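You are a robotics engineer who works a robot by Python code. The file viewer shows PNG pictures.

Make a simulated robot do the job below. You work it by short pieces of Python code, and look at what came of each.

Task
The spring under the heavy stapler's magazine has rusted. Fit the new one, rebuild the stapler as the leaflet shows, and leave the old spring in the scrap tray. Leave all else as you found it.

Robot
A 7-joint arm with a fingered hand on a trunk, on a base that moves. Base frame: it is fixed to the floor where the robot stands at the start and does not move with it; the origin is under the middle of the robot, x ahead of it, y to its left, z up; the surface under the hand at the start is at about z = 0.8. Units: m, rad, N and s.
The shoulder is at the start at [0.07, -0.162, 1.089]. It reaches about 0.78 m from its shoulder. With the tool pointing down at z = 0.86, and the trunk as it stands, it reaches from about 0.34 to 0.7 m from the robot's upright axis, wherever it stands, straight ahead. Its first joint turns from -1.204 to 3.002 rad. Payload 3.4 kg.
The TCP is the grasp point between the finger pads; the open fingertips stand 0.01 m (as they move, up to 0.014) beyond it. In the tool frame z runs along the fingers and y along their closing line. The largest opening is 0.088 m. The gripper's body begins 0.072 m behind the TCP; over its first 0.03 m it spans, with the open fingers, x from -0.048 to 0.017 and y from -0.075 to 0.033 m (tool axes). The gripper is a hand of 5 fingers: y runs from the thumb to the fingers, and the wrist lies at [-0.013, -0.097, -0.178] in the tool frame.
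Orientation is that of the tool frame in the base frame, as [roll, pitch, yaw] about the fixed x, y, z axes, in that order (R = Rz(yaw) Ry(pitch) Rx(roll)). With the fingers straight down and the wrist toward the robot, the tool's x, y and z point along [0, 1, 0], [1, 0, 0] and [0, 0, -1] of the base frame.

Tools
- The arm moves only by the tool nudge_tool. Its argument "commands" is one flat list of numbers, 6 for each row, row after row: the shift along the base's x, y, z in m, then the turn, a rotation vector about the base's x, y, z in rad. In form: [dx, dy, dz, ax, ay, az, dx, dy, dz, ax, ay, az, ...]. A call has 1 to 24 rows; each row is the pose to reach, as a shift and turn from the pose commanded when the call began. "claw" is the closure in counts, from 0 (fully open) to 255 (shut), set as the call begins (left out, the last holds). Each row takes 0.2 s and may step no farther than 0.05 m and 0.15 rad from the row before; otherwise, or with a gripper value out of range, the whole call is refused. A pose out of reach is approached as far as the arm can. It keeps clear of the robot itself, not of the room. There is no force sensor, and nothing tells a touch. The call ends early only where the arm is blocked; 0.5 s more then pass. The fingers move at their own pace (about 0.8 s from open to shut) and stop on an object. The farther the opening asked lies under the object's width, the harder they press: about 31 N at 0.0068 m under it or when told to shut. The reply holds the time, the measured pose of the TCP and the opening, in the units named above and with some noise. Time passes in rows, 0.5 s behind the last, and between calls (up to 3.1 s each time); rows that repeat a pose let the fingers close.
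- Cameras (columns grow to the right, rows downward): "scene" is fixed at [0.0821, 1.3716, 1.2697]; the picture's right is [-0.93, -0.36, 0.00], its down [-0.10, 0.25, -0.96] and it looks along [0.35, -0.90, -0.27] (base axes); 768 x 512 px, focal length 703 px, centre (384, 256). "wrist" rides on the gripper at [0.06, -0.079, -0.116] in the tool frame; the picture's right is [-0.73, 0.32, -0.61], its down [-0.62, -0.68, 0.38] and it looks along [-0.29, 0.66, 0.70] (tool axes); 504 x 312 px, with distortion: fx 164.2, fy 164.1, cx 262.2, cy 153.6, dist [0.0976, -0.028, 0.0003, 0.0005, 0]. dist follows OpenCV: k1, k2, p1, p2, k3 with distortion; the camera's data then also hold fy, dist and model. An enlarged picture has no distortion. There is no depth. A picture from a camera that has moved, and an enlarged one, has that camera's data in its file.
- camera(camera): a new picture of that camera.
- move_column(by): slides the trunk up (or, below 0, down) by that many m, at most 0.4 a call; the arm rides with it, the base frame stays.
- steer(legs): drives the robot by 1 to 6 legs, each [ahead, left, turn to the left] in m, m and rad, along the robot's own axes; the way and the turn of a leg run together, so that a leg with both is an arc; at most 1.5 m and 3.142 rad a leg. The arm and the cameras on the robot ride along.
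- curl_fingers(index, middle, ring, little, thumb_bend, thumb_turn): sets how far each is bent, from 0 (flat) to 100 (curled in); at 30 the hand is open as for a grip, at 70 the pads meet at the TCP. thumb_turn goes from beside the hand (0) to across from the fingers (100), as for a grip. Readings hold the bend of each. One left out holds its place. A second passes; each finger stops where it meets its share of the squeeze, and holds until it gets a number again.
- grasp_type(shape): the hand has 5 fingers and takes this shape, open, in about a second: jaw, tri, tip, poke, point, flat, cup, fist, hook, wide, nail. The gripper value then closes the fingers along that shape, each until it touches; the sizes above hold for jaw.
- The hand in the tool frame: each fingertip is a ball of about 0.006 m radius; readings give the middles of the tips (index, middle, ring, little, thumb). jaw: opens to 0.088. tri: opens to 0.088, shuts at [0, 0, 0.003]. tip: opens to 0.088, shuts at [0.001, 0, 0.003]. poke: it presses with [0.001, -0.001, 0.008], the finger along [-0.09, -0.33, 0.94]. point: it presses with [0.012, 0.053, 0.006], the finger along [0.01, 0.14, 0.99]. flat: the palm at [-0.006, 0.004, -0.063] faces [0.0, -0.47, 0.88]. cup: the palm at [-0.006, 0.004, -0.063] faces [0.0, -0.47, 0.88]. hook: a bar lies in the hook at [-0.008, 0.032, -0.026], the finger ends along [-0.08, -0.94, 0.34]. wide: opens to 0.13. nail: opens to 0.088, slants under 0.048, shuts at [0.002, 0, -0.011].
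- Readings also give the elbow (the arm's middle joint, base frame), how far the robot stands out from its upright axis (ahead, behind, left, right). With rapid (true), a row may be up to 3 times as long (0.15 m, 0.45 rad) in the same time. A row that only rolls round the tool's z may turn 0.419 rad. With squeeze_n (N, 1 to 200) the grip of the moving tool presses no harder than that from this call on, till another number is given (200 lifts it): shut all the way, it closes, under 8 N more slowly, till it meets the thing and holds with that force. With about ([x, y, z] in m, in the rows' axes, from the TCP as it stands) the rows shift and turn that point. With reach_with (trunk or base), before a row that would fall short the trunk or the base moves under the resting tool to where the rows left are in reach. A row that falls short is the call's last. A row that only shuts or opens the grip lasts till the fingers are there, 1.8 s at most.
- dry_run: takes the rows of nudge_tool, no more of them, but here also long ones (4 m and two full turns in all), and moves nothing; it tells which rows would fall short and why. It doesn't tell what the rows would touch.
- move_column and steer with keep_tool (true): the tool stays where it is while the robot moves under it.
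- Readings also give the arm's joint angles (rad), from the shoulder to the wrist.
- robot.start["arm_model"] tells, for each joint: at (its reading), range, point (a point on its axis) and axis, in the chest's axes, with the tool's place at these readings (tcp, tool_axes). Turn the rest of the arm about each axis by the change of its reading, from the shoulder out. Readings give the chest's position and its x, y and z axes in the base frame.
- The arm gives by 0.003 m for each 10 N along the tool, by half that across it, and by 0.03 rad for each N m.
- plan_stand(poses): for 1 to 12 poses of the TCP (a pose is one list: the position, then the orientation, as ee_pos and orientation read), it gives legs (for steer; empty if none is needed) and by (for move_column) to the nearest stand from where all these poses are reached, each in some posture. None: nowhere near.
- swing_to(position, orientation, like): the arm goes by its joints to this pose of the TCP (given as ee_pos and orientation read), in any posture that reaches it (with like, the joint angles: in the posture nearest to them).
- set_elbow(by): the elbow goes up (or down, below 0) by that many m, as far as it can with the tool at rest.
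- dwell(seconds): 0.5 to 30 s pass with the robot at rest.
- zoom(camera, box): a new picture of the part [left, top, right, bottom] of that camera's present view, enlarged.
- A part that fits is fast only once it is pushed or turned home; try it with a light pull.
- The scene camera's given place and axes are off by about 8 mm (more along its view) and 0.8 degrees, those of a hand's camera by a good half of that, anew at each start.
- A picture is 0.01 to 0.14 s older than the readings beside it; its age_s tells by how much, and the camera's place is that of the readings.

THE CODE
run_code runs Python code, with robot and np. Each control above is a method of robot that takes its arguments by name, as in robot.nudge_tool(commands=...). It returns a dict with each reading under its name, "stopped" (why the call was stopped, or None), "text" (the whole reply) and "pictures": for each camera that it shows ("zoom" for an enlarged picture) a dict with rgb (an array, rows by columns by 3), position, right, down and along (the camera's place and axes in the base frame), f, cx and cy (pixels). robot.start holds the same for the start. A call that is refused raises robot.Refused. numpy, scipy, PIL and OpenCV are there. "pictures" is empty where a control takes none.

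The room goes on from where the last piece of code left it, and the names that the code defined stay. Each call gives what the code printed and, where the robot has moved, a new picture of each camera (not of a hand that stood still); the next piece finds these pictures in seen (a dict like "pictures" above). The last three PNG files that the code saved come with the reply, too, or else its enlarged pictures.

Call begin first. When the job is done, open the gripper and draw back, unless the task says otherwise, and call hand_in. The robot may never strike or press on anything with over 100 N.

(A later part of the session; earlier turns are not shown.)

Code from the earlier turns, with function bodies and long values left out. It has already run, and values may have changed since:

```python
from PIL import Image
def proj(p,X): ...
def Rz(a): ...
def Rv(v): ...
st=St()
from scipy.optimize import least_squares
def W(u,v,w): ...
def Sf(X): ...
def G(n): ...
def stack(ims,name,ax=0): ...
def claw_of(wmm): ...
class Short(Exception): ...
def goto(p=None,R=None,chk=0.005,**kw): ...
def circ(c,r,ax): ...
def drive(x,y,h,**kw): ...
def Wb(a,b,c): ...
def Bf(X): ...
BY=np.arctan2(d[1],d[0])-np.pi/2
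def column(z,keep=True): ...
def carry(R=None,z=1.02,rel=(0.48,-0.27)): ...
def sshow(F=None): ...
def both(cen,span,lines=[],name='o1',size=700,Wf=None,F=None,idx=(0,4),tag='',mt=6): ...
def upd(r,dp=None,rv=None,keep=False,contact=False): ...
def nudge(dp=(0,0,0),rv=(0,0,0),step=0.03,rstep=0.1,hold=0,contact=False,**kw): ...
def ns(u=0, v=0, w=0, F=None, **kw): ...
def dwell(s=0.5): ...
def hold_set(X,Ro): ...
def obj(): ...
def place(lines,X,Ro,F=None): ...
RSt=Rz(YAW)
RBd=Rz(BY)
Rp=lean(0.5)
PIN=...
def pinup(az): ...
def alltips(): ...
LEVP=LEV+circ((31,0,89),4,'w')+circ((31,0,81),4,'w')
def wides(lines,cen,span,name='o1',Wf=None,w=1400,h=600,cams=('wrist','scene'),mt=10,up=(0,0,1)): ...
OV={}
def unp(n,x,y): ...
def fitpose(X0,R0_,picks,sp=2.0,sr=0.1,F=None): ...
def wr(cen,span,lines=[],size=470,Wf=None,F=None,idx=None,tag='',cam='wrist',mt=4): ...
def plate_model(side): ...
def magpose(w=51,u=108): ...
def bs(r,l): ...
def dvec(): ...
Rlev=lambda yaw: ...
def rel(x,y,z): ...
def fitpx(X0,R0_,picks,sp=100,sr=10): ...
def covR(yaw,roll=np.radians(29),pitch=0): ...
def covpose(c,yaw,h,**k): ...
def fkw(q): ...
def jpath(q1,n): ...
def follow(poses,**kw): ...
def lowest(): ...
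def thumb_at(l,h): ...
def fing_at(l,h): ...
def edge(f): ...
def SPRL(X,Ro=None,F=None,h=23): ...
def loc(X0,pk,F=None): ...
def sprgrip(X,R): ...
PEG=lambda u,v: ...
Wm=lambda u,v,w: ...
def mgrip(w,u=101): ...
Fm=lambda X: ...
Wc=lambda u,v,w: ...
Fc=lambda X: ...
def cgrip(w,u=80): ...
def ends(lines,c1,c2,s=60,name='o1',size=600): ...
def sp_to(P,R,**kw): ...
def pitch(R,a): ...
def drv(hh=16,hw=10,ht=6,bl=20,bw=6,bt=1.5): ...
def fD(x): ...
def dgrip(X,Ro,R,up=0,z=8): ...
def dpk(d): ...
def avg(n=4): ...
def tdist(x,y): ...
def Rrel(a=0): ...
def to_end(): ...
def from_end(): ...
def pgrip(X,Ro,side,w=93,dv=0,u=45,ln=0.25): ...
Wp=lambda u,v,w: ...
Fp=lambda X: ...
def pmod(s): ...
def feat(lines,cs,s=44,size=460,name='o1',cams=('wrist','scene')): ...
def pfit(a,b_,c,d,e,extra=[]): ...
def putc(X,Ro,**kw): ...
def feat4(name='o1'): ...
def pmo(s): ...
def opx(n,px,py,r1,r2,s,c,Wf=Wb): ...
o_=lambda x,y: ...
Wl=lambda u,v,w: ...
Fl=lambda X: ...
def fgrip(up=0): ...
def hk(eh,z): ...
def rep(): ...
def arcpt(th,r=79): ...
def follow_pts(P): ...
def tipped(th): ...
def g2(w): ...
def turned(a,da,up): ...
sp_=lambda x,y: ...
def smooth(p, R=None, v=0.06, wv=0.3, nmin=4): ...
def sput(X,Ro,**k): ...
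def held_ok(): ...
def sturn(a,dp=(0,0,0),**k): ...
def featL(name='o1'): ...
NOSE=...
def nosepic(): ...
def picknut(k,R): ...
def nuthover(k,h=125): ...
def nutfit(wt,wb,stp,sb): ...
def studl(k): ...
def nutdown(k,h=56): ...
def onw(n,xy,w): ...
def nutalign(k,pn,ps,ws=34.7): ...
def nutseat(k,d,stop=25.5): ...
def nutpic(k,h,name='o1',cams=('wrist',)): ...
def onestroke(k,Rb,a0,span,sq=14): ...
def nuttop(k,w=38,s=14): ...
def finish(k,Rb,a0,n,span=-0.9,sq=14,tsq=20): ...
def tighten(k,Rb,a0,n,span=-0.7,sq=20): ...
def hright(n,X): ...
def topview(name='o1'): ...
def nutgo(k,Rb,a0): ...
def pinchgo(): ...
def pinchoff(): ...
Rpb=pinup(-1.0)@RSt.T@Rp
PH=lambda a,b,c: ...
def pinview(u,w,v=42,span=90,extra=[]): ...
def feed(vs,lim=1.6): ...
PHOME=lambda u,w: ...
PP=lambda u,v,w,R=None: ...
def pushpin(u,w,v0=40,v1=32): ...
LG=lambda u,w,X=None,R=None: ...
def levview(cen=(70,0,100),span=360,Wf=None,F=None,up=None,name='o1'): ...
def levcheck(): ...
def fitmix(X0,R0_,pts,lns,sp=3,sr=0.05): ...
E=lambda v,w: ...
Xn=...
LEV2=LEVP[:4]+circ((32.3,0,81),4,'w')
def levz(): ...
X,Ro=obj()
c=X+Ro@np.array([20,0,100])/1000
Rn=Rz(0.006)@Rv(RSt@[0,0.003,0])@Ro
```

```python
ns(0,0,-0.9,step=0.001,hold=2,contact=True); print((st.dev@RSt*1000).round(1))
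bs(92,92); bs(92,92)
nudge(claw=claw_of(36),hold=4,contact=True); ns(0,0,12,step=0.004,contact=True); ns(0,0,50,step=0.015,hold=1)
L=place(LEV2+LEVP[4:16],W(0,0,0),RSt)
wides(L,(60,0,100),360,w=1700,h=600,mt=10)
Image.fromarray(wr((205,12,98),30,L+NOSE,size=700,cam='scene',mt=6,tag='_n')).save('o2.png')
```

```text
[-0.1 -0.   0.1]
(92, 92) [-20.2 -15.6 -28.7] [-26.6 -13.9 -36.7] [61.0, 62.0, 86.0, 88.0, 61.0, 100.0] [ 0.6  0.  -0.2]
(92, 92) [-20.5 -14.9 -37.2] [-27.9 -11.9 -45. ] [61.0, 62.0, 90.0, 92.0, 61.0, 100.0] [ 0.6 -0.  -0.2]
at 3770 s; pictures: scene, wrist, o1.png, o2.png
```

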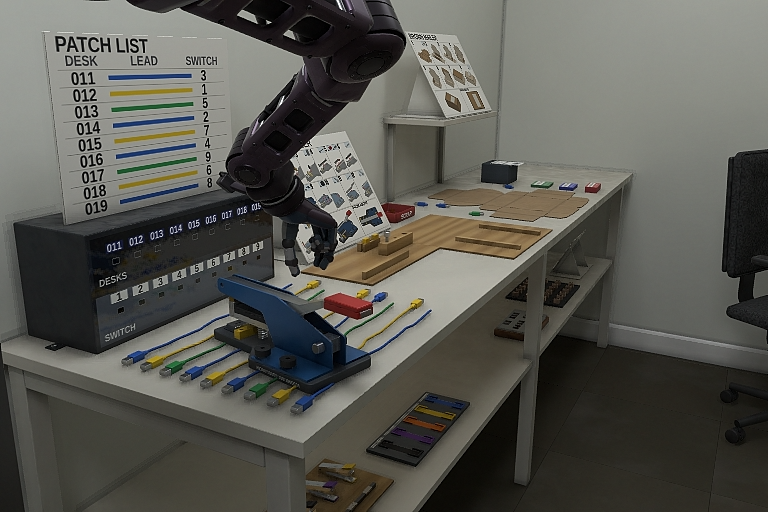

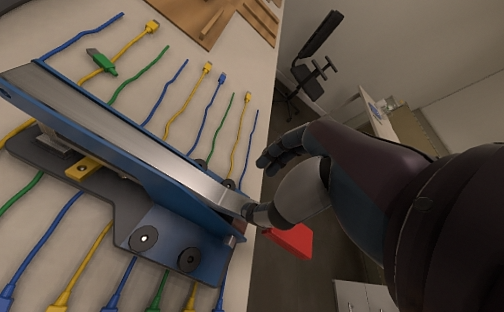

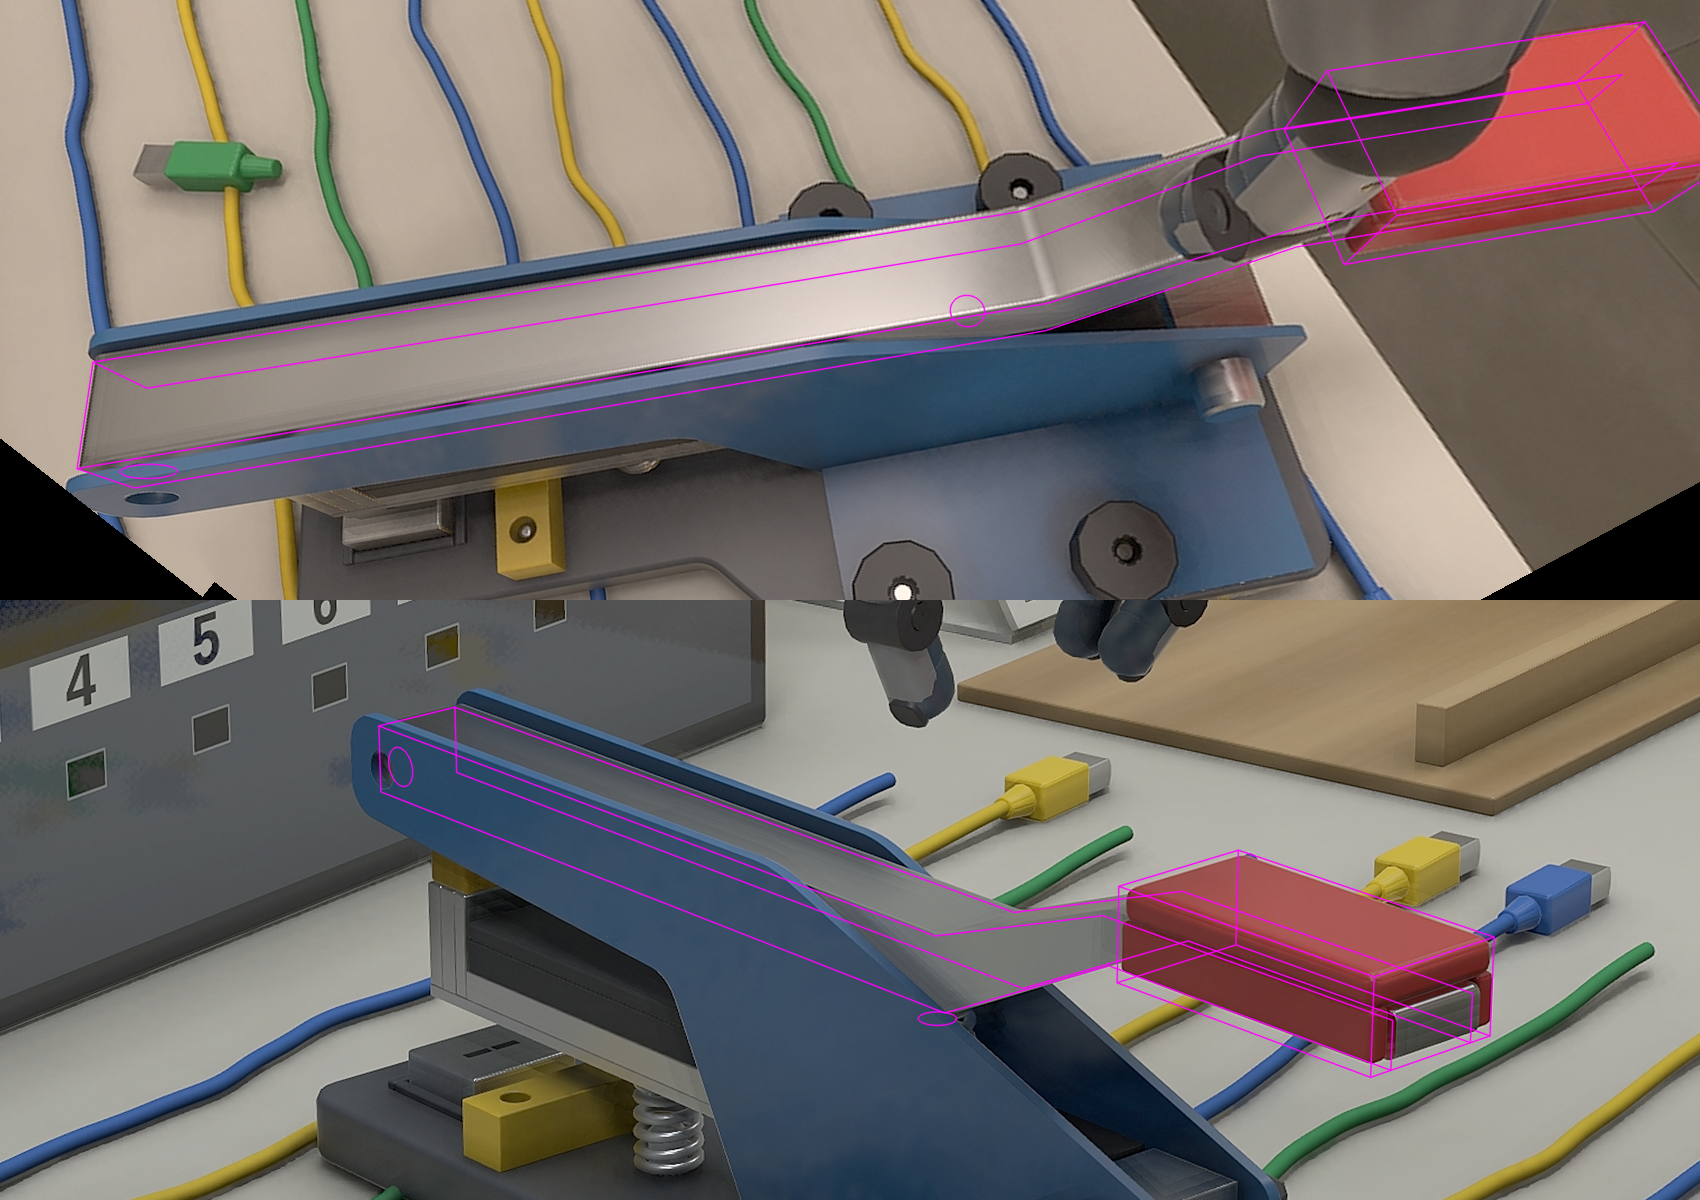

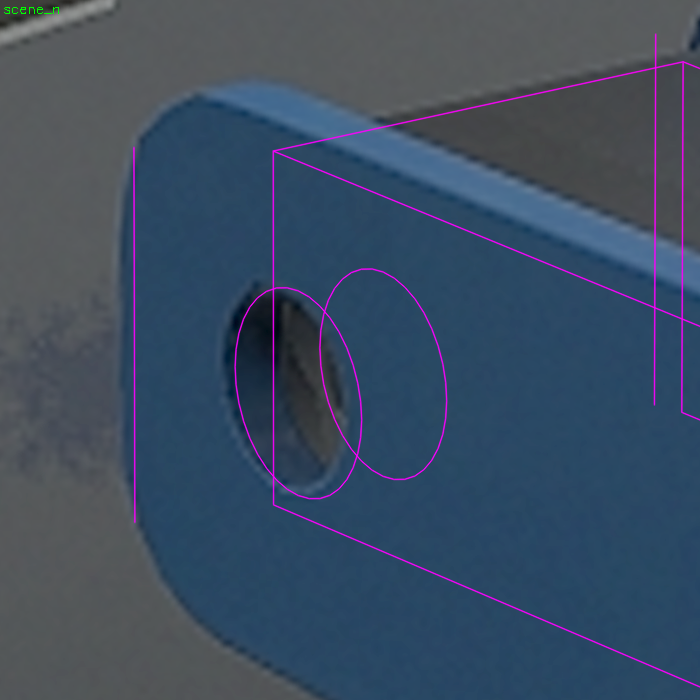

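```python
ns(0,0,50,step=0.02); carry(Rrel(0),z=1.04); from_end(); drive(0.07,0.05,-0.13); column(1.22)
upd(robot.grasp_type(shape='tip'),keep=True); nudge(claw=claw_of(28),hold=1); print(st.q.round(2))
goto(PH(-30,-60,190),Rpb); print(st.q.round(2))
goto(PH(-0.4,0,110),Rpb); goto(PH(-0.4,0,75),Rpb,step=0.012); goto(PH(-0.4,0,58.8),Rpb,step=0.005,hold=2); sshow(Bf); print((st.dev@RBd*1000).round(1))
both((-1.4,0,57),50,place(PIN,Wb(-1.4,0,35.5),pinup(-1.0),Bf),Wf=Wb,F=Bf,idx=(0,4))
```

```text
[ 1.92  1.28 -2.    2.11  1.07 -1.03  1.  ]
[ 1.12  1.08 -1.59  2.01 -0.09 -1.07  2.94]
tcp [-3.  -1.5 59.5] idx [  9.6 -16.6  58.1] mid [-35.9 -19.1  71.6] th [-13.2  16.9  59. ] w 29.8 q [ 0.52  0.64 -1.    1.57 -0.42 -0.89  2.73]
[0.2 0.6 0.3]
at 3796 s; pictures: scene, wrist, o1.png
```

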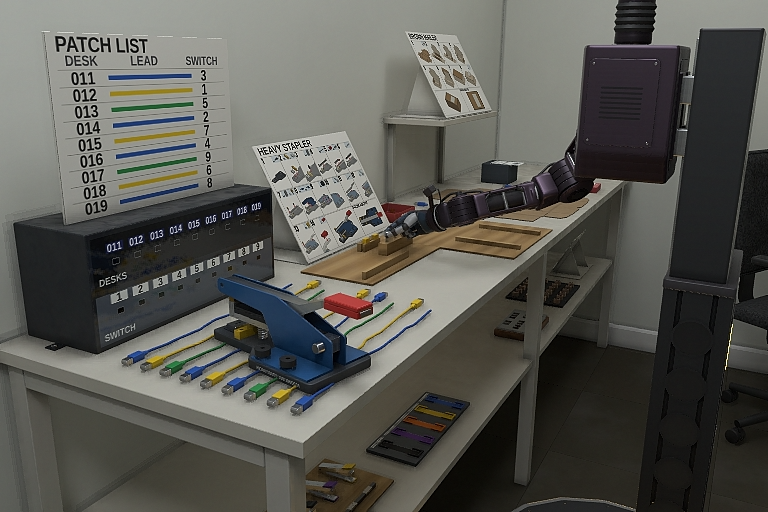

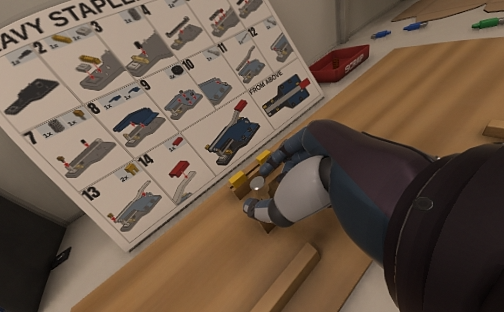

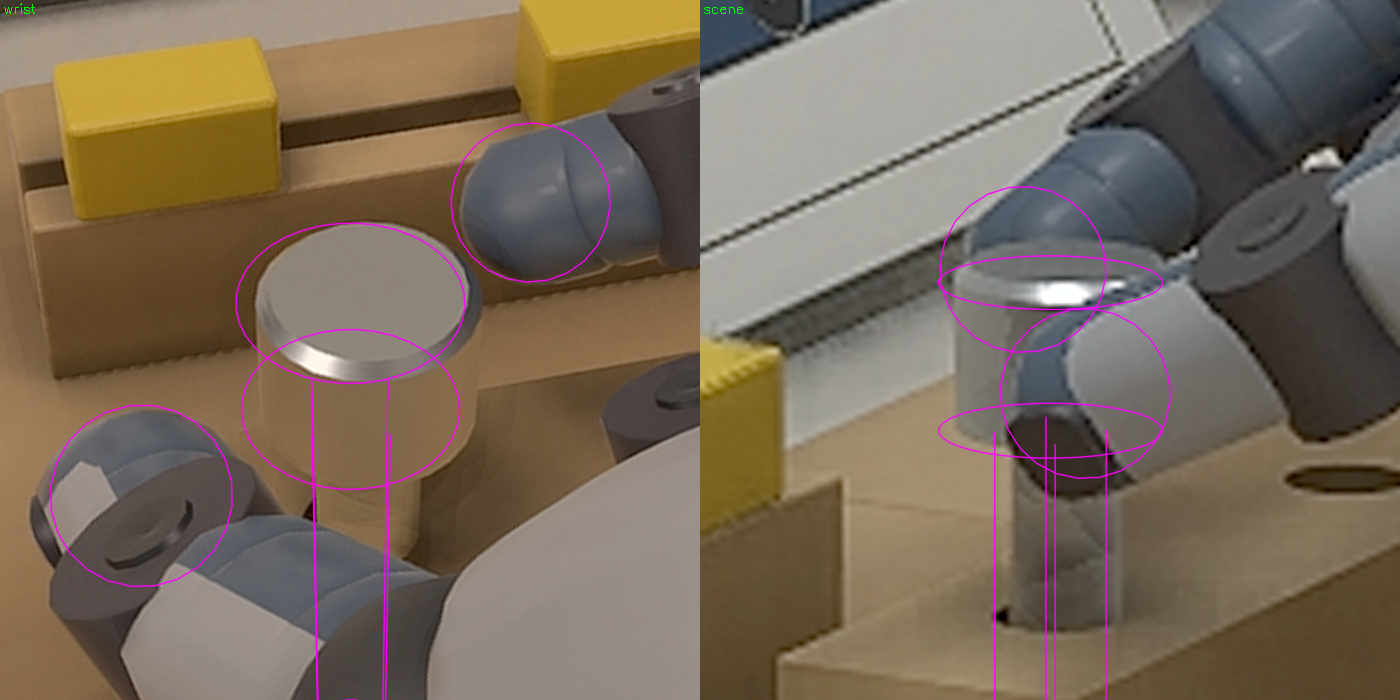

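```python
ns(-0.2,-0.9,0,F=BY,hold=1)
nudge(claw=claw_of(21),hold=1); nudge(claw=255,squeeze_n=9,hold=5); alltips(); print(st.w); sshow(Bf)
hold_set(Wb(-1.2,-0.9,35.5),pinup(-1.0))
nudge((0,0,0.006),step=0.002); print((st.dev@RBd*1000).round(1)); nudge((0,0,0.045),step=0.006,hold=1); print((st.dev@RBd*1000).round(1),st.w)
X,Ro=obj(); both(tuple(Bf(X)),80,place(PIN,X,Ro,Bf),Wf=Wb,F=Bf,idx=(0,4),name='o2')
if st.w>0.01:
    smooth(st.p+[0,0,0.07]); smooth(rel(0.48,-0.25,1.04),Rp,v=0.08,wv=0.4); print(st.q.round(2),st.w)
    column(1.28); drive(0.08,0.70,-0.135); drive(0.16,0.80,-0.30); print(Sf(st.p).round(0),st.q.round(2),st.w)
    sput(W(204,70,190),RSt); print(st.q.round(2)); sput(W(204,54,97),RSt); print(st.q.round(2)); dwell(1); alltips()
    pinview(204,97,44)
```

```text
[[0.5, 11.2, 3.1], [-7.7, -2.9, -47.6], [-21.2, -5.8, -52.8], [-30.4, -5.0, -58.6], [0.1, -12.1, 2.2]] [65.0, 99.0, 100.0, 100.0, 65.0, 100.0]
0.0115
tcp [-3.4 -2.5 59.4] idx [  5.1 -10.4  58.4] mid [-43.3 -24.6  75.6] th [-8.3  8.7 58.5] w 11.5 q [ 0.49  0.63 -0.96  1.57 -0.42 -0.88  2.7 ]
[-0.1 -0.8 -1. ]
[-0.3  0.2  0. ] 0.0002
at 3807 s; pictures: scene, wrist, o2.png
```

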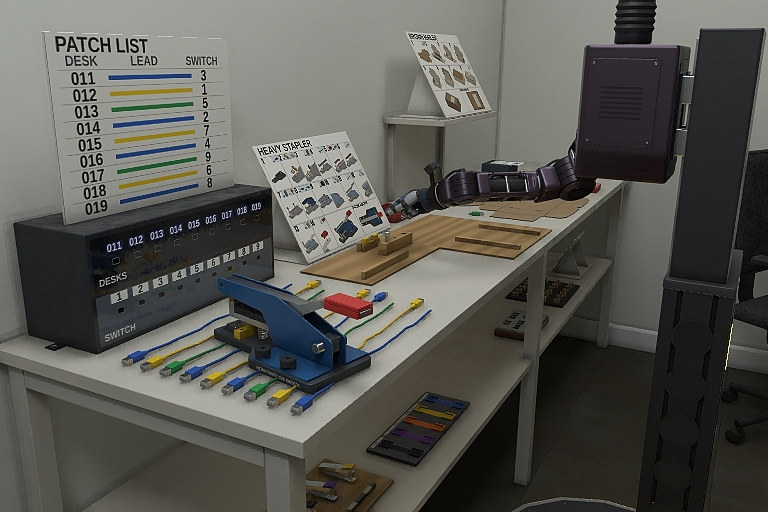

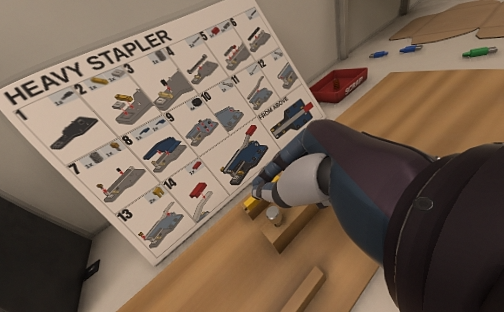

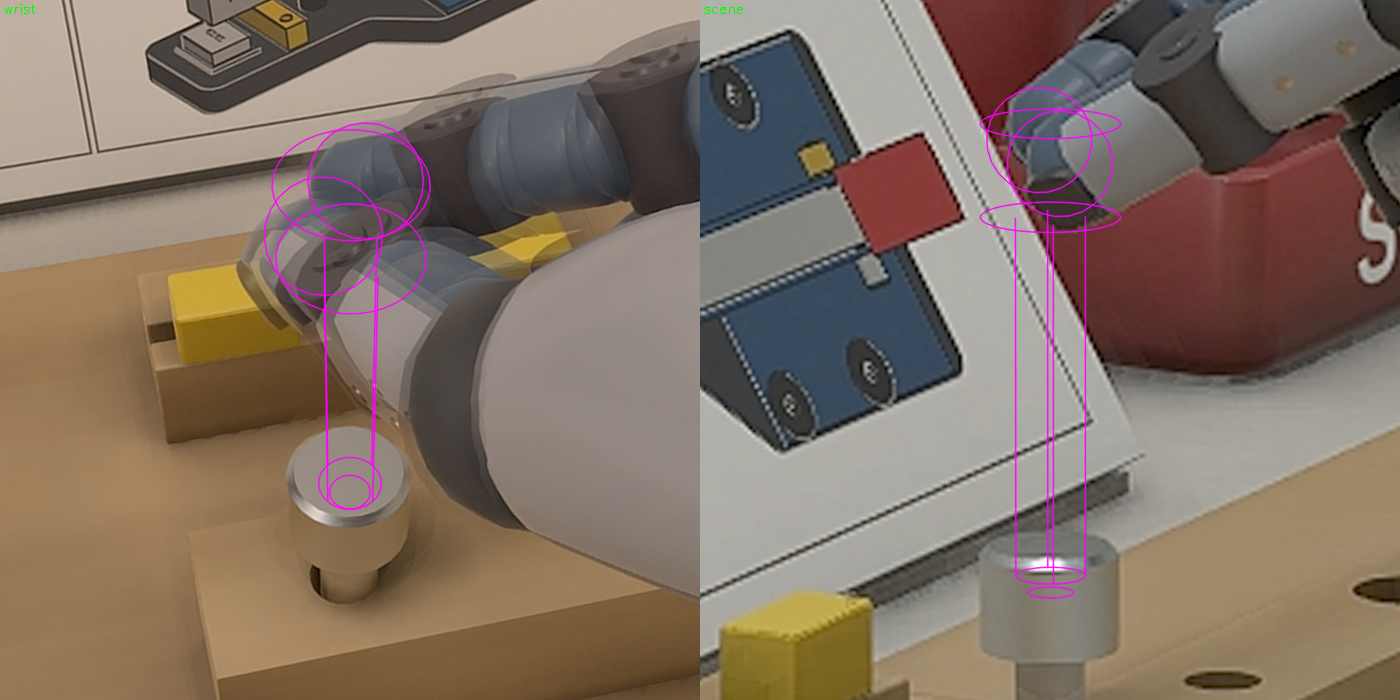

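```python
nudge(claw=claw_of(28),hold=3)
goto(PH(-0.2,-0.9,75),Rpb,step=0.012); goto(PH(-0.2,-0.9,58.0),Rpb,step=0.005,hold=2); sshow(Bf); print((st.dev@RBd*1000).round(1))
both((-1.2,-0.9,57),50,place(PIN,Wb(-1.2,-0.9,35.5),pinup(-1.0),Bf),Wf=Wb,F=Bf,idx=(0,4))
```

```text
tcp [-3.  -2.4 58.8] idx [ 10.  -18.1  56.7] mid [-37.8 -21.1  71.7] th [-12.6  16.3  57.4] w 29.3 q [ 0.44  0.6  -0.87  1.56 -0.42 -0.84  2.62]
[-0.5  0.5  0.9]
at 3811 s; pictures: scene, wrist, o1.png
```

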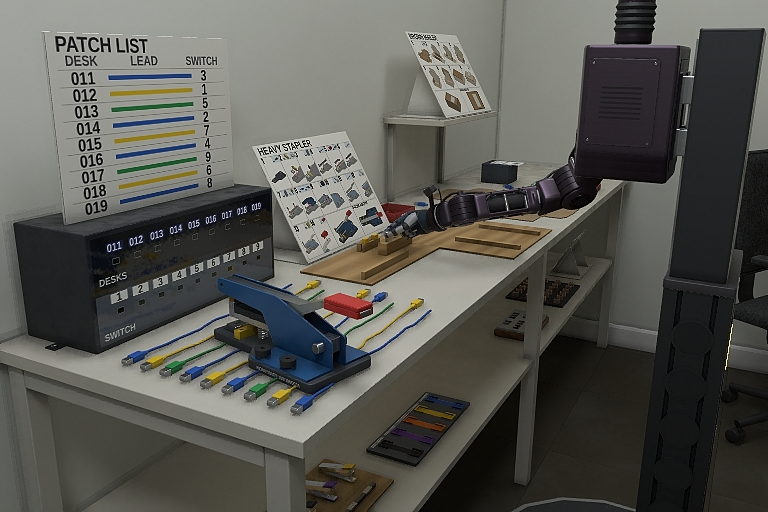

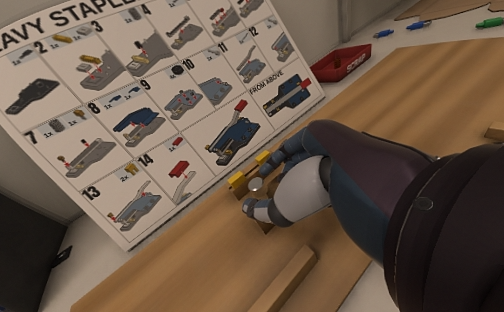

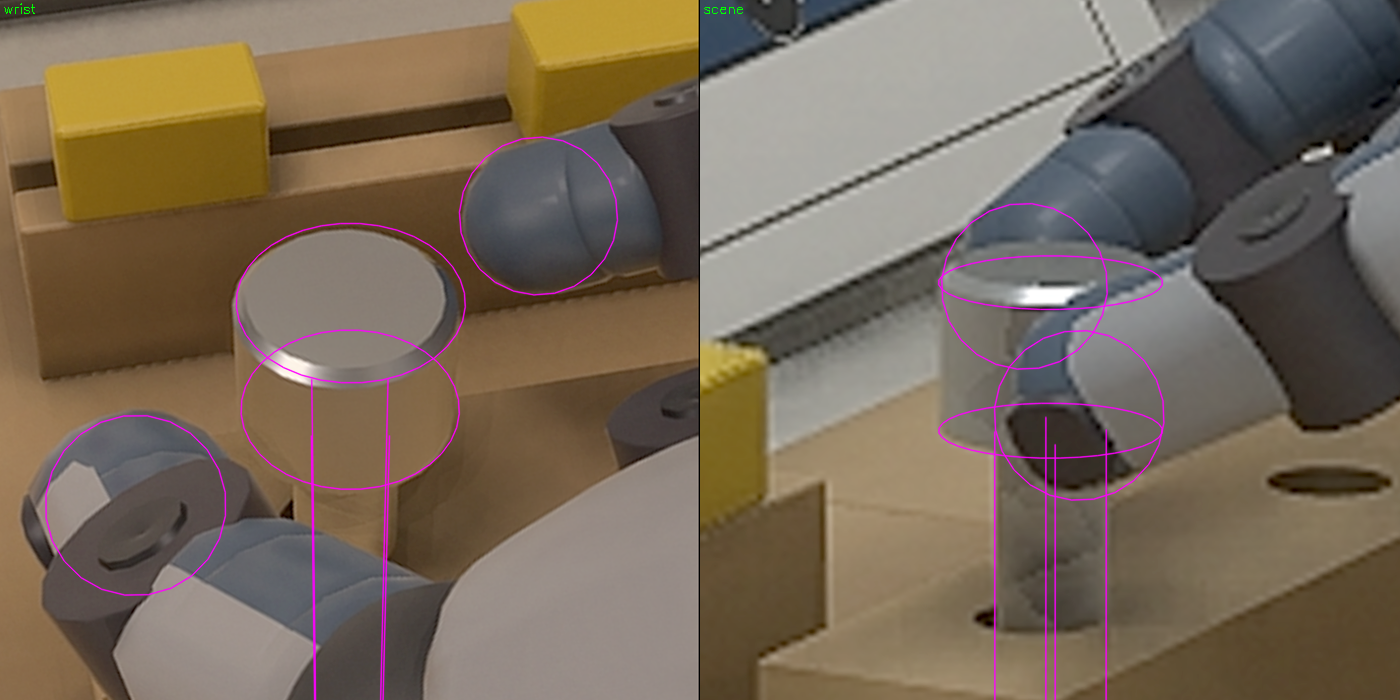

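```python
ns(0.3,0,-0.7,F=BY,hold=1)
nudge(claw=claw_of(21),hold=1); nudge(claw=255,squeeze_n=11,hold=7); alltips(); print(st.w)
hold_set(Wb(-1.2,-0.9,35.5),pinup(-1.0)); X,Ro=obj(); both((-1.2,-0.9,57),50,place(PIN,X,Ro,Bf),Wf=Wb,F=Bf,idx=(0,4),size=600); a=np.array(Image.open('o1.png'))
nudge((0,0,0.004),step=0.001,hold=2,contact=True); print((st.dev@RBd*1000).round(1),st.w); alltips()
X,Ro=obj(); both((-1.2,-0.9,57),50,place(PIN,X,Ro,Bf),Wf=Wb,F=Bf,idx=(0,4),size=600); stack([a,np.array(Image.open('o1.png'))],'o1')
```

```text
[[1.4, 10.9, 4.0], [-6.8, -2.3, -49.9], [-21.5, -4.7, -54.8], [-30.6, -4.9, -58.8], [0.9, -11.6, 2.7]] [64.0, 100.0, 100.0, 100.0, 65.0, 100.0]
0.0088
[-0.7  0.   0.3] 0.0088
[[1.4, 10.9, 4.0], [-6.8, -2.3, -49.9], [-20.9, -3.1, -55.0], [-31.6, -4.3, -60.4], [0.9, -11.6, 2.7]] [64.0, 100.0, 100.0, 100.0, 65.0, 100.0]
at 3816 s; pictures: scene, wrist, o1.png
```

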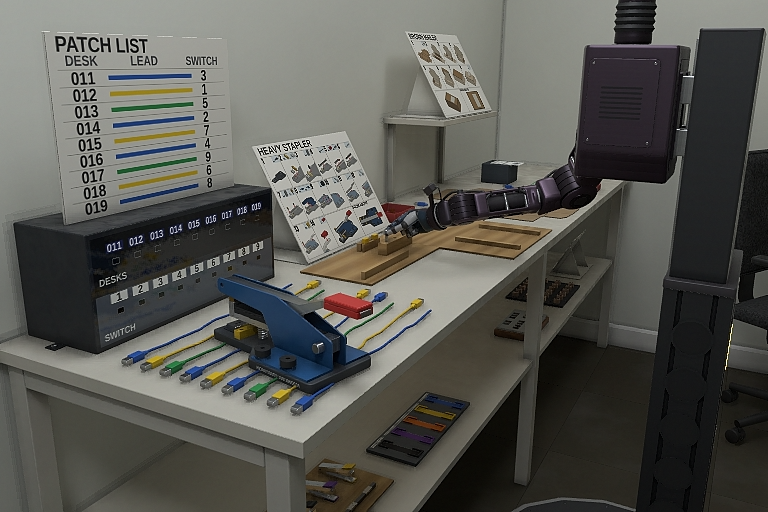

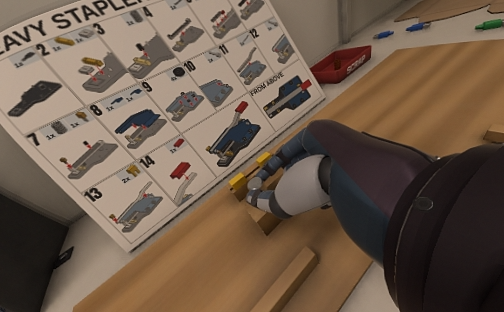

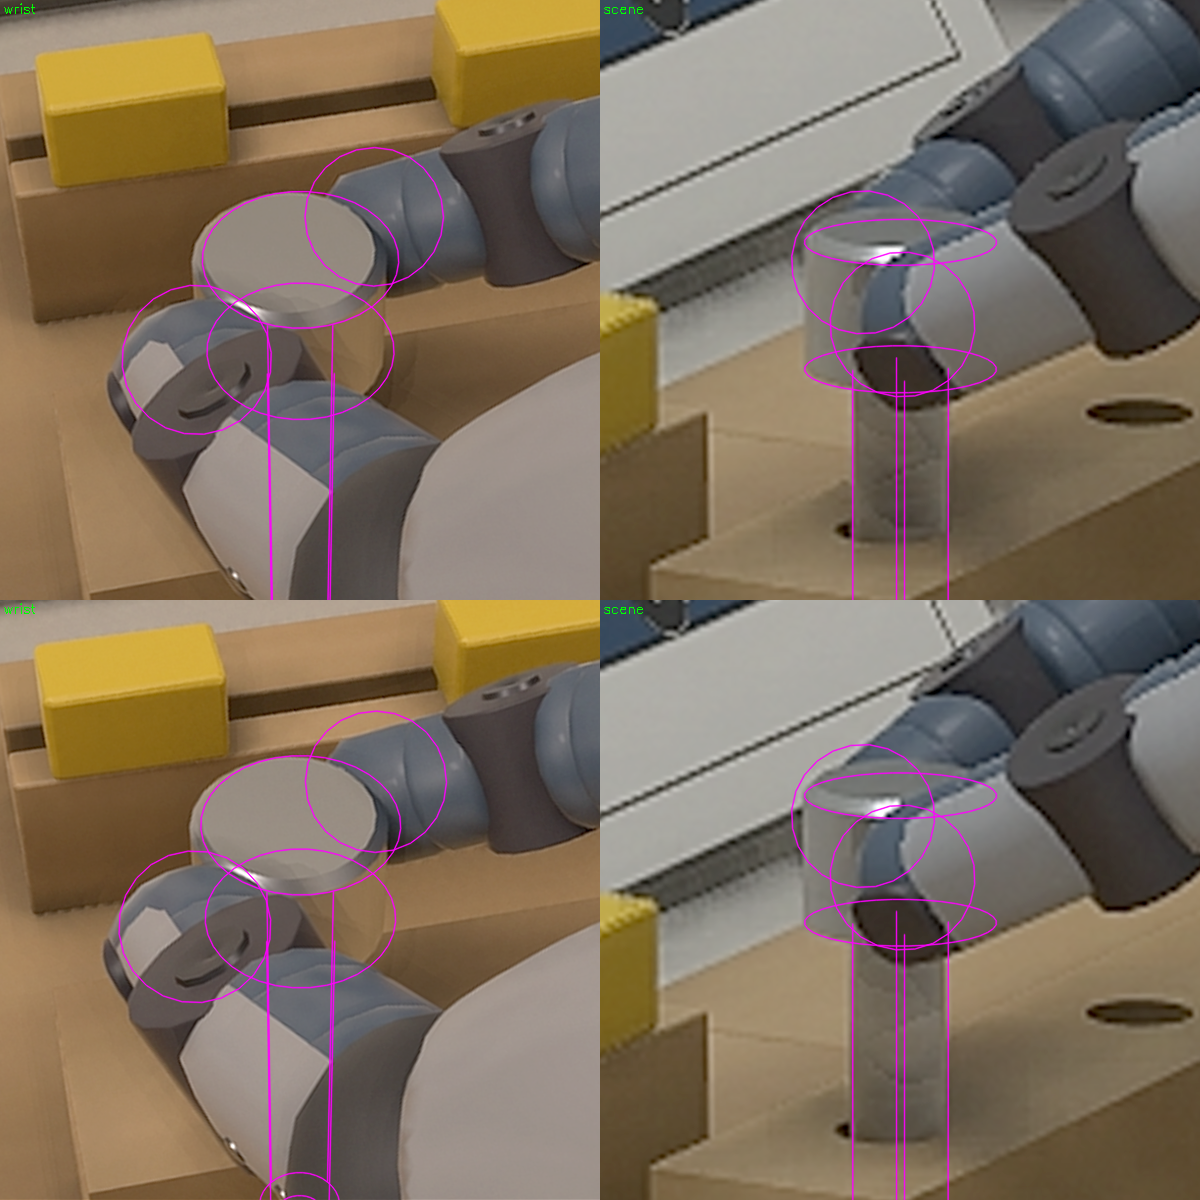

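```python
for i in range(3):
    nudge((0,0,0.007),step=0.002,hold=1,contact=True); t=np.array(st.r['fingertips'])*1000; print((st.dev@RBd*1000).round(1),st.w,t[0].round(1),t[4].round(1))
dwell(2)
X,Ro=obj(); both(tuple(Bf(X)),80,place(PIN,X,Ro,Bf),Wf=Wb,F=Bf,idx=(0,4)); print(st.w)
```

```text
[ 0.7  0.4 -0.6] 0.0088 [ 1.4 10.9  4. ] [  0.9 -11.6   2.7]
[ 0.7 -0.  -0. ] 0.0088 [ 1.4 10.9  4. ] [  0.3 -12.4   1.8]
[ 0.2 -0.9 -0.9] 0.0088 [ 1.4 10.9  4. ] [  0.3 -12.4   1.8]
0.0088
at 3822 s; pictures: scene, wrist, o1.png
```

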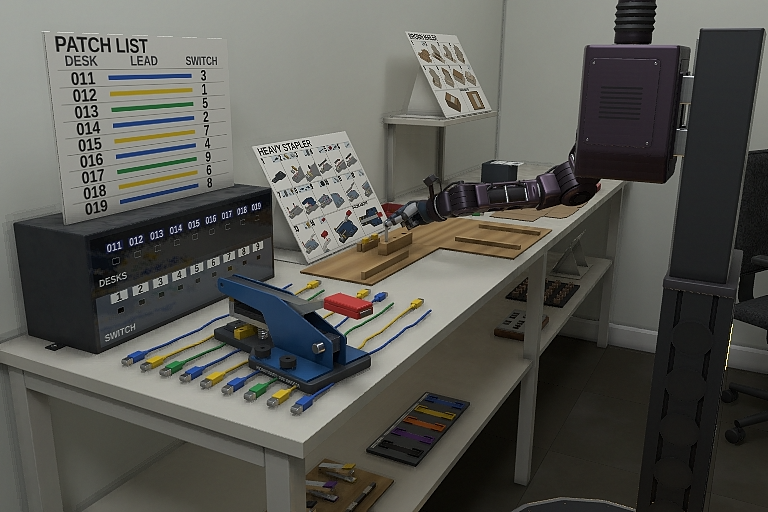

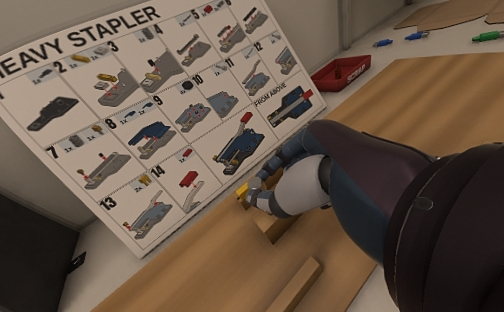

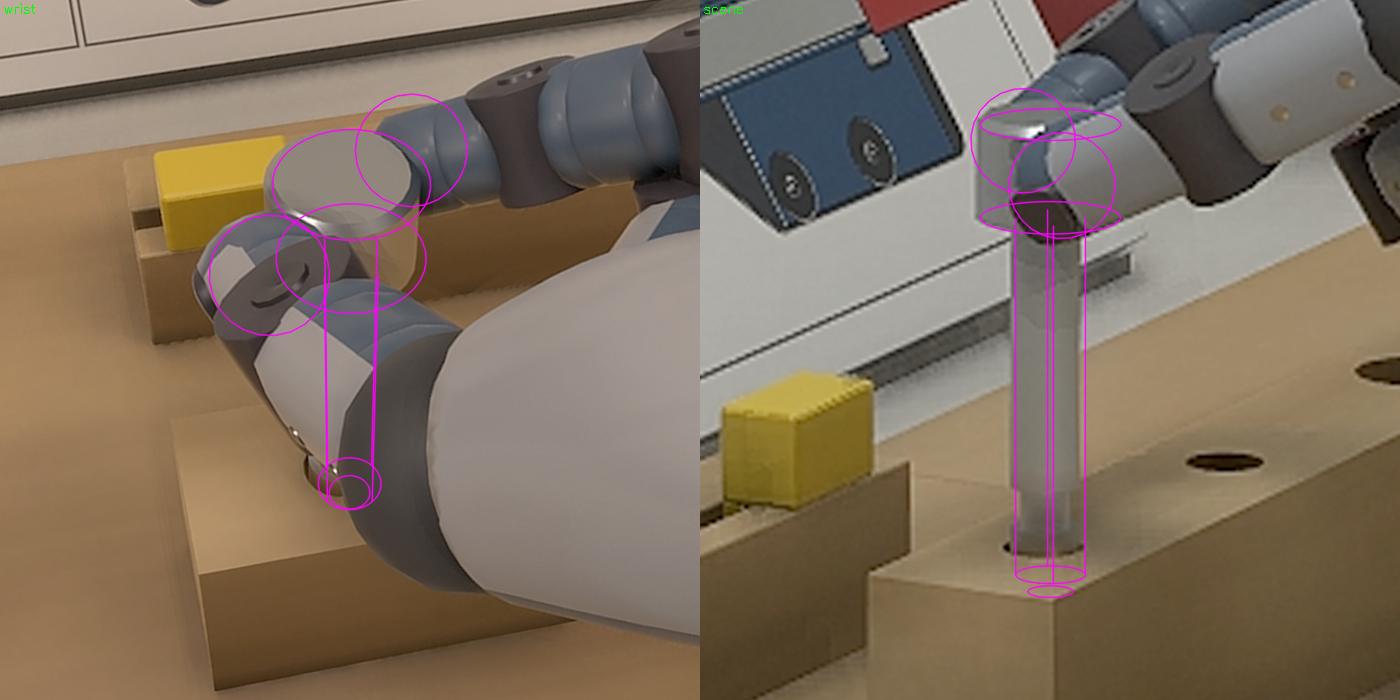

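```python
def pin_ok():
    t=np.array(st.r['fingertips'])*1000
    if t[0,1]-t[4,1]<17: print('LOST',t.round(1)); raise Short()
nudge((0,0,0.02),step=0.004,hold=1); pin_ok()
smooth(st.p+[0,0,0.07]); pin_ok(); smooth(rel(0.48,-0.25,1.04),Rp,v=0.08,wv=0.4); pin_ok(); print(st.q.round(2),st.w)
column(1.28); drive(0.08,0.70,-0.135); pin_ok(); drive(0.16,0.80,-0.30); pin_ok(); print(Sf(st.p).round(0),st.q.round(2),st.w)
sput(W(204,70,190),RSt); print(st.q.round(2)); sput(W(204,54,97),RSt); print(st.q.round(2)); dwell(1); alltips()
pinview(204,97,44)
```

```text
[ 2.16  0.7  -2.42  2.11  1.03 -1.4   1.49] 0.0087
[ 37. -31. 240.] [ 2.    0.66 -2.46  2.07  0.89 -1.37  1.62] 0.0083
[ 1.62  0.21 -2.15  1.1   1.01 -1.13  1.09]
[ 1.39  0.19 -2.09  0.9   0.84 -1.03  1.09]
[[0.5, 10.0, 4.2], [-7.3, -3.4, -48.1], [-20.1, -4.5, -54.3], [-31.2, -5.0, -58.6], [1.0, -12.6, 2.3]] [65.0, 100.0, 100.0, 100.0, 64.0, 100.0]
at 3851 s; pictures: scene, wrist, o1.png
```

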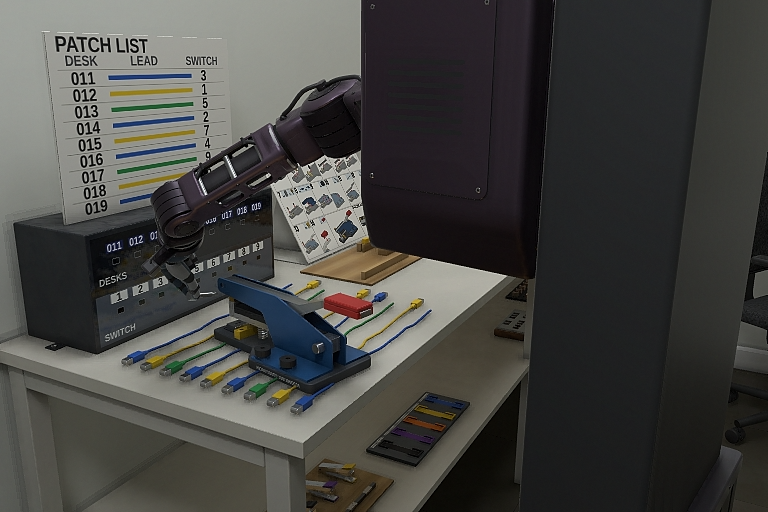

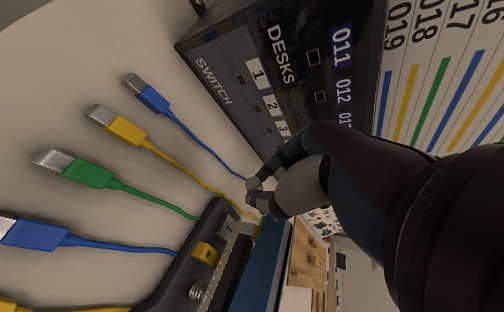

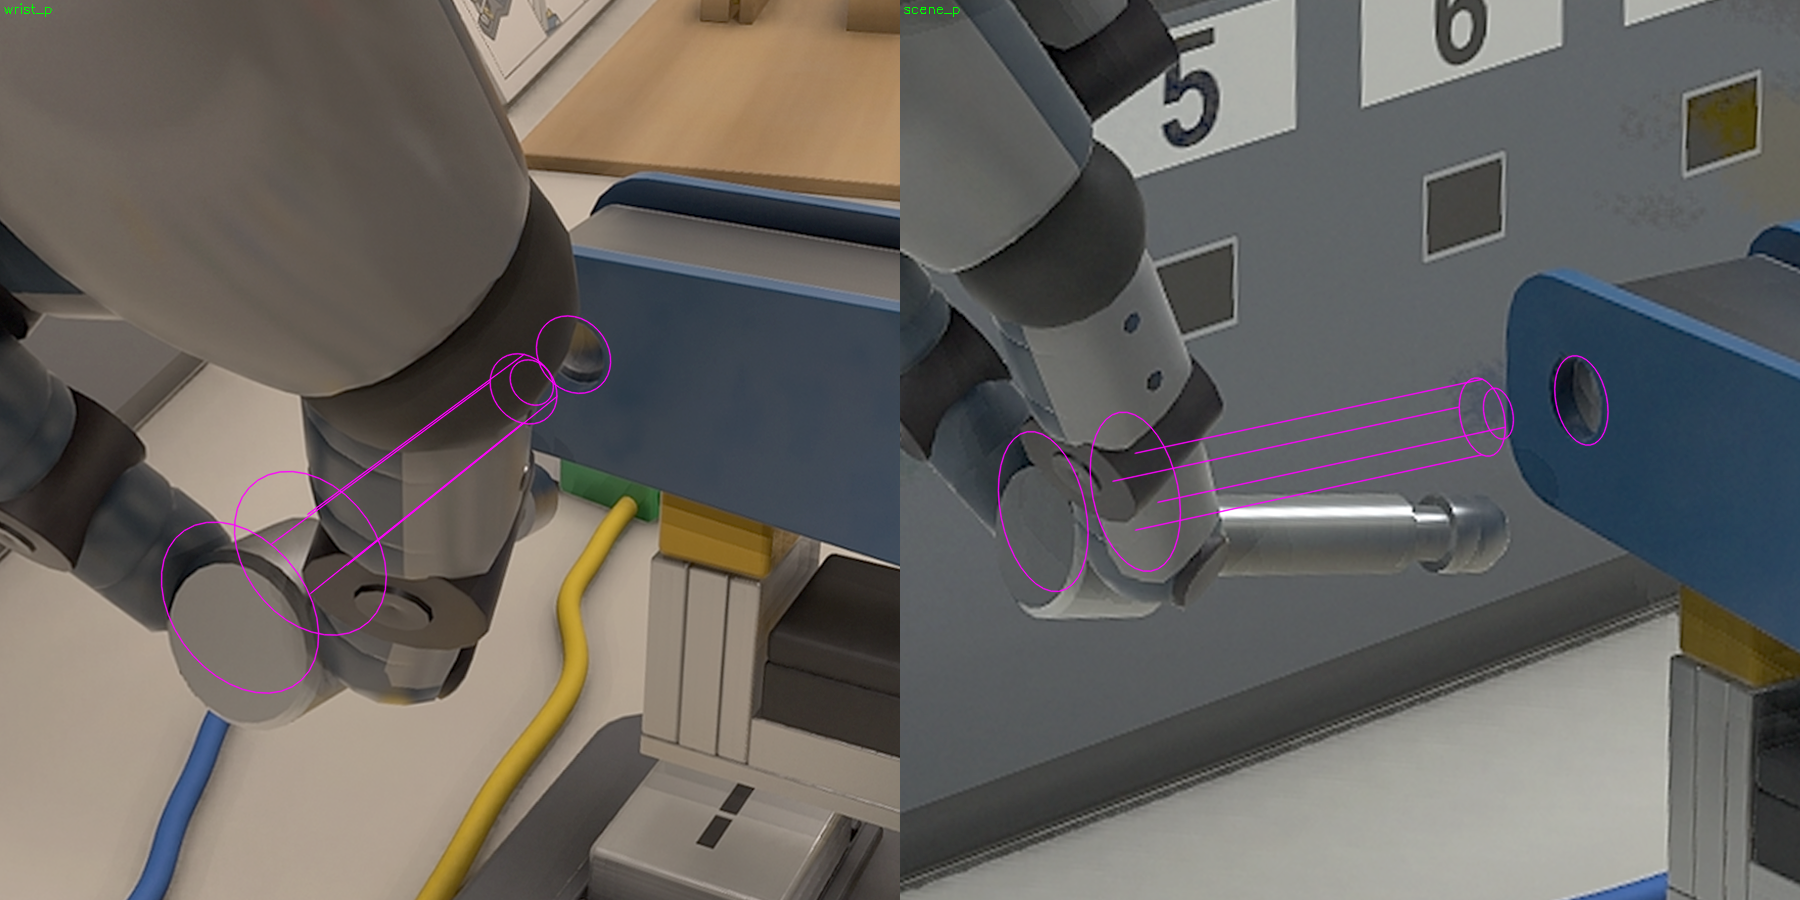

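```python
X,Ro=obj()
Xn,Rn=fitpose(X,Ro,[((0,26.5,0),'wrist_p',(246,642)),((0,26.5,0),'scene_p',(143,539)),((0,-28.5,0),'scene_p',(596,531)),((0,-28.5,0),'wrist_p',(533,495))],sp=5,sr=0.5)
hold_set(Xn,Rn); X,Ro=obj(); t=np.array(st.r['fingertips']); print('head-mid in tool',(st.R.T@(X+Ro@np.array([0,0.0235,0])-st.p)*1000).round(1),((t[0]+t[4])*500).round(1))
HF=(204.2,97.2)
sput(W(HF[0],48.5,HF[1]),RSt,v=0.03); pin_ok(); print(st.q.round(2)); alltips()
pinview(*HF,40)
```

```text
shift [-1.22  1.02 -7.22] rot deg [10.11 -0.01 -0.35] res mm [-0.03 -0.08  0.05  0.08 -0.24  0.33  0.15 -0.37]
head-mid in tool [ 3.7 -1.6  3.8] [ 0.8 -1.3  3.2]
[ 1.34  0.11 -2.08  0.78  0.77 -1.14  1.  ]
[[0.5, 10.0, 4.2], [-7.3, -3.4, -48.1], [-20.1, -4.5, -54.3], [-31.2, -5.0, -58.6], [1.0, -12.6, 2.3]] [65.0, 100.0, 100.0, 100.0, 64.0, 100.0]
at 3852 s; pictures: scene, wrist, o1.png
```

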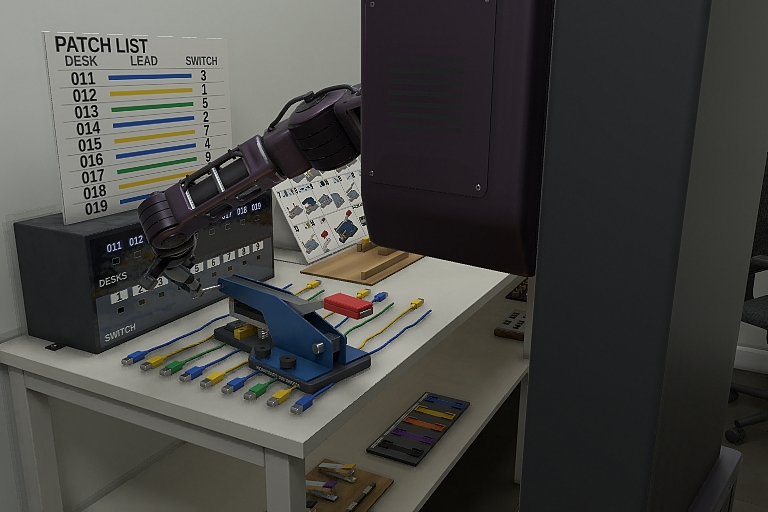

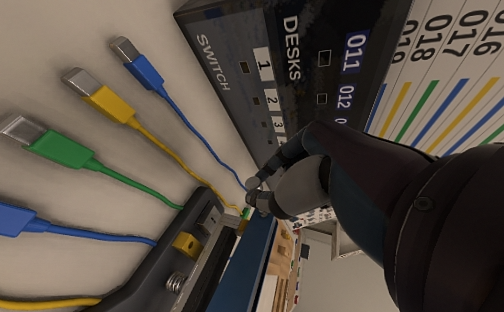

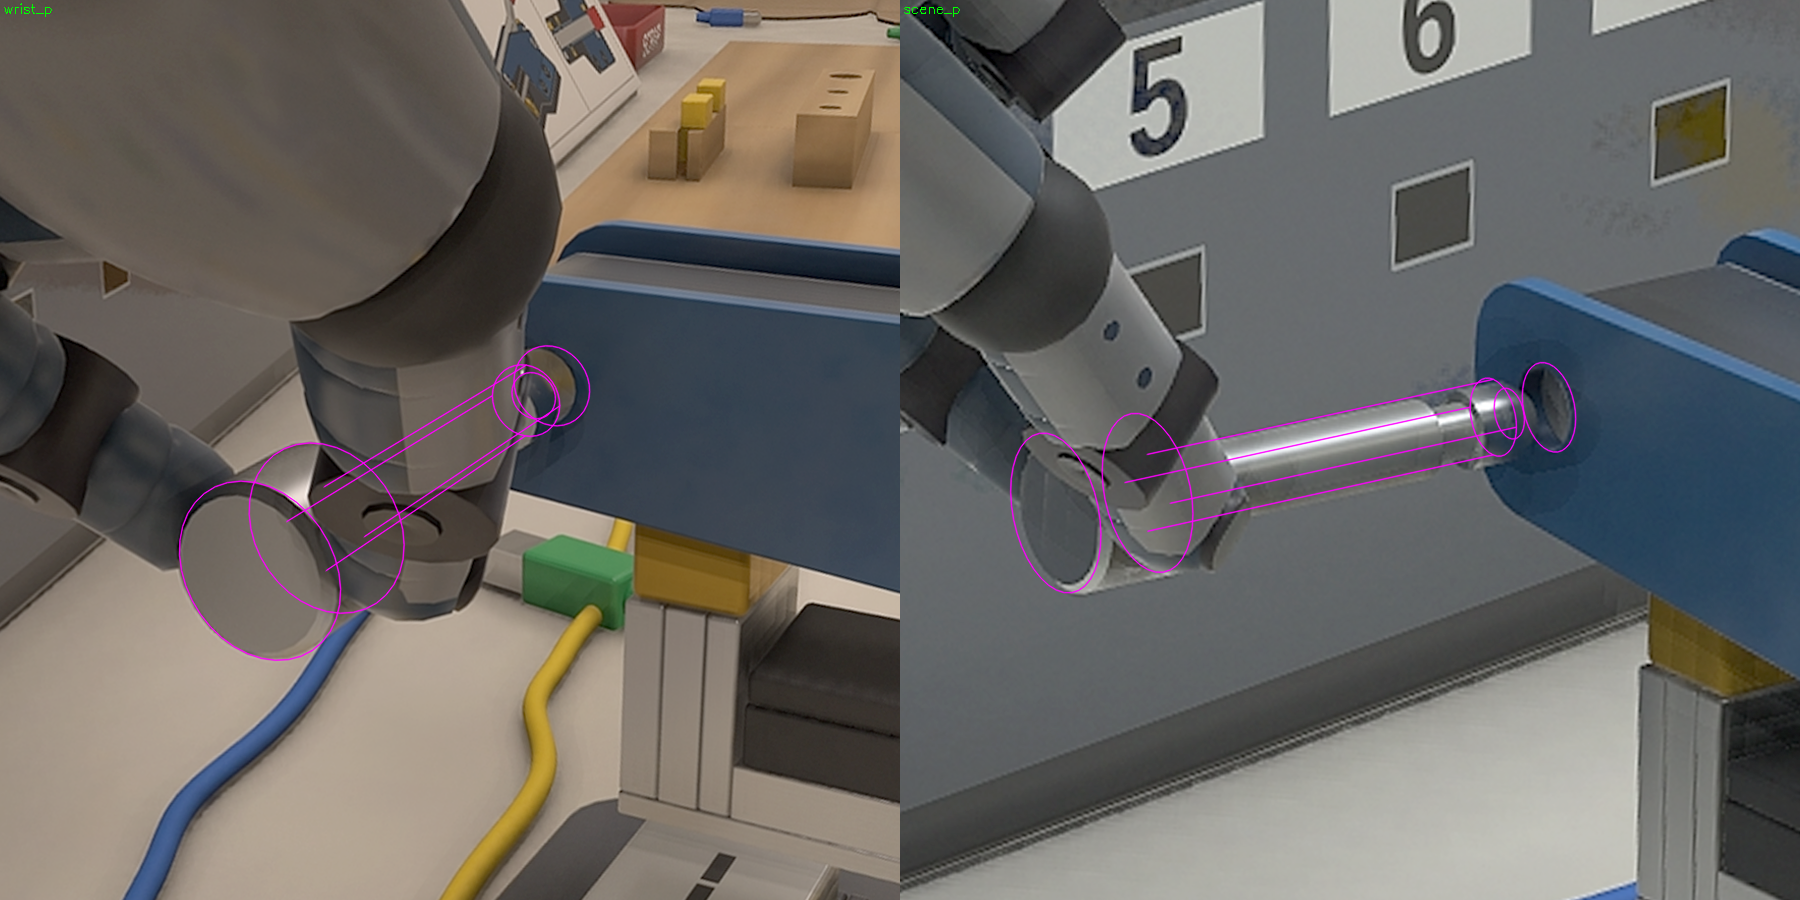

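```python
ns(1.3,0,0.4,contact=True); X,Ro=obj(); hold_set(X-RSt@np.array([1.3,0.4,0.4])/1000,Ro)
feed([44.5]); pin_ok()
pinview(*HF,24,span=45)
```

```text
44.5 [ 0.3 -1.1 -0.3] 9.7
at 3854 s; pictures: scene, wrist, o1.png
```

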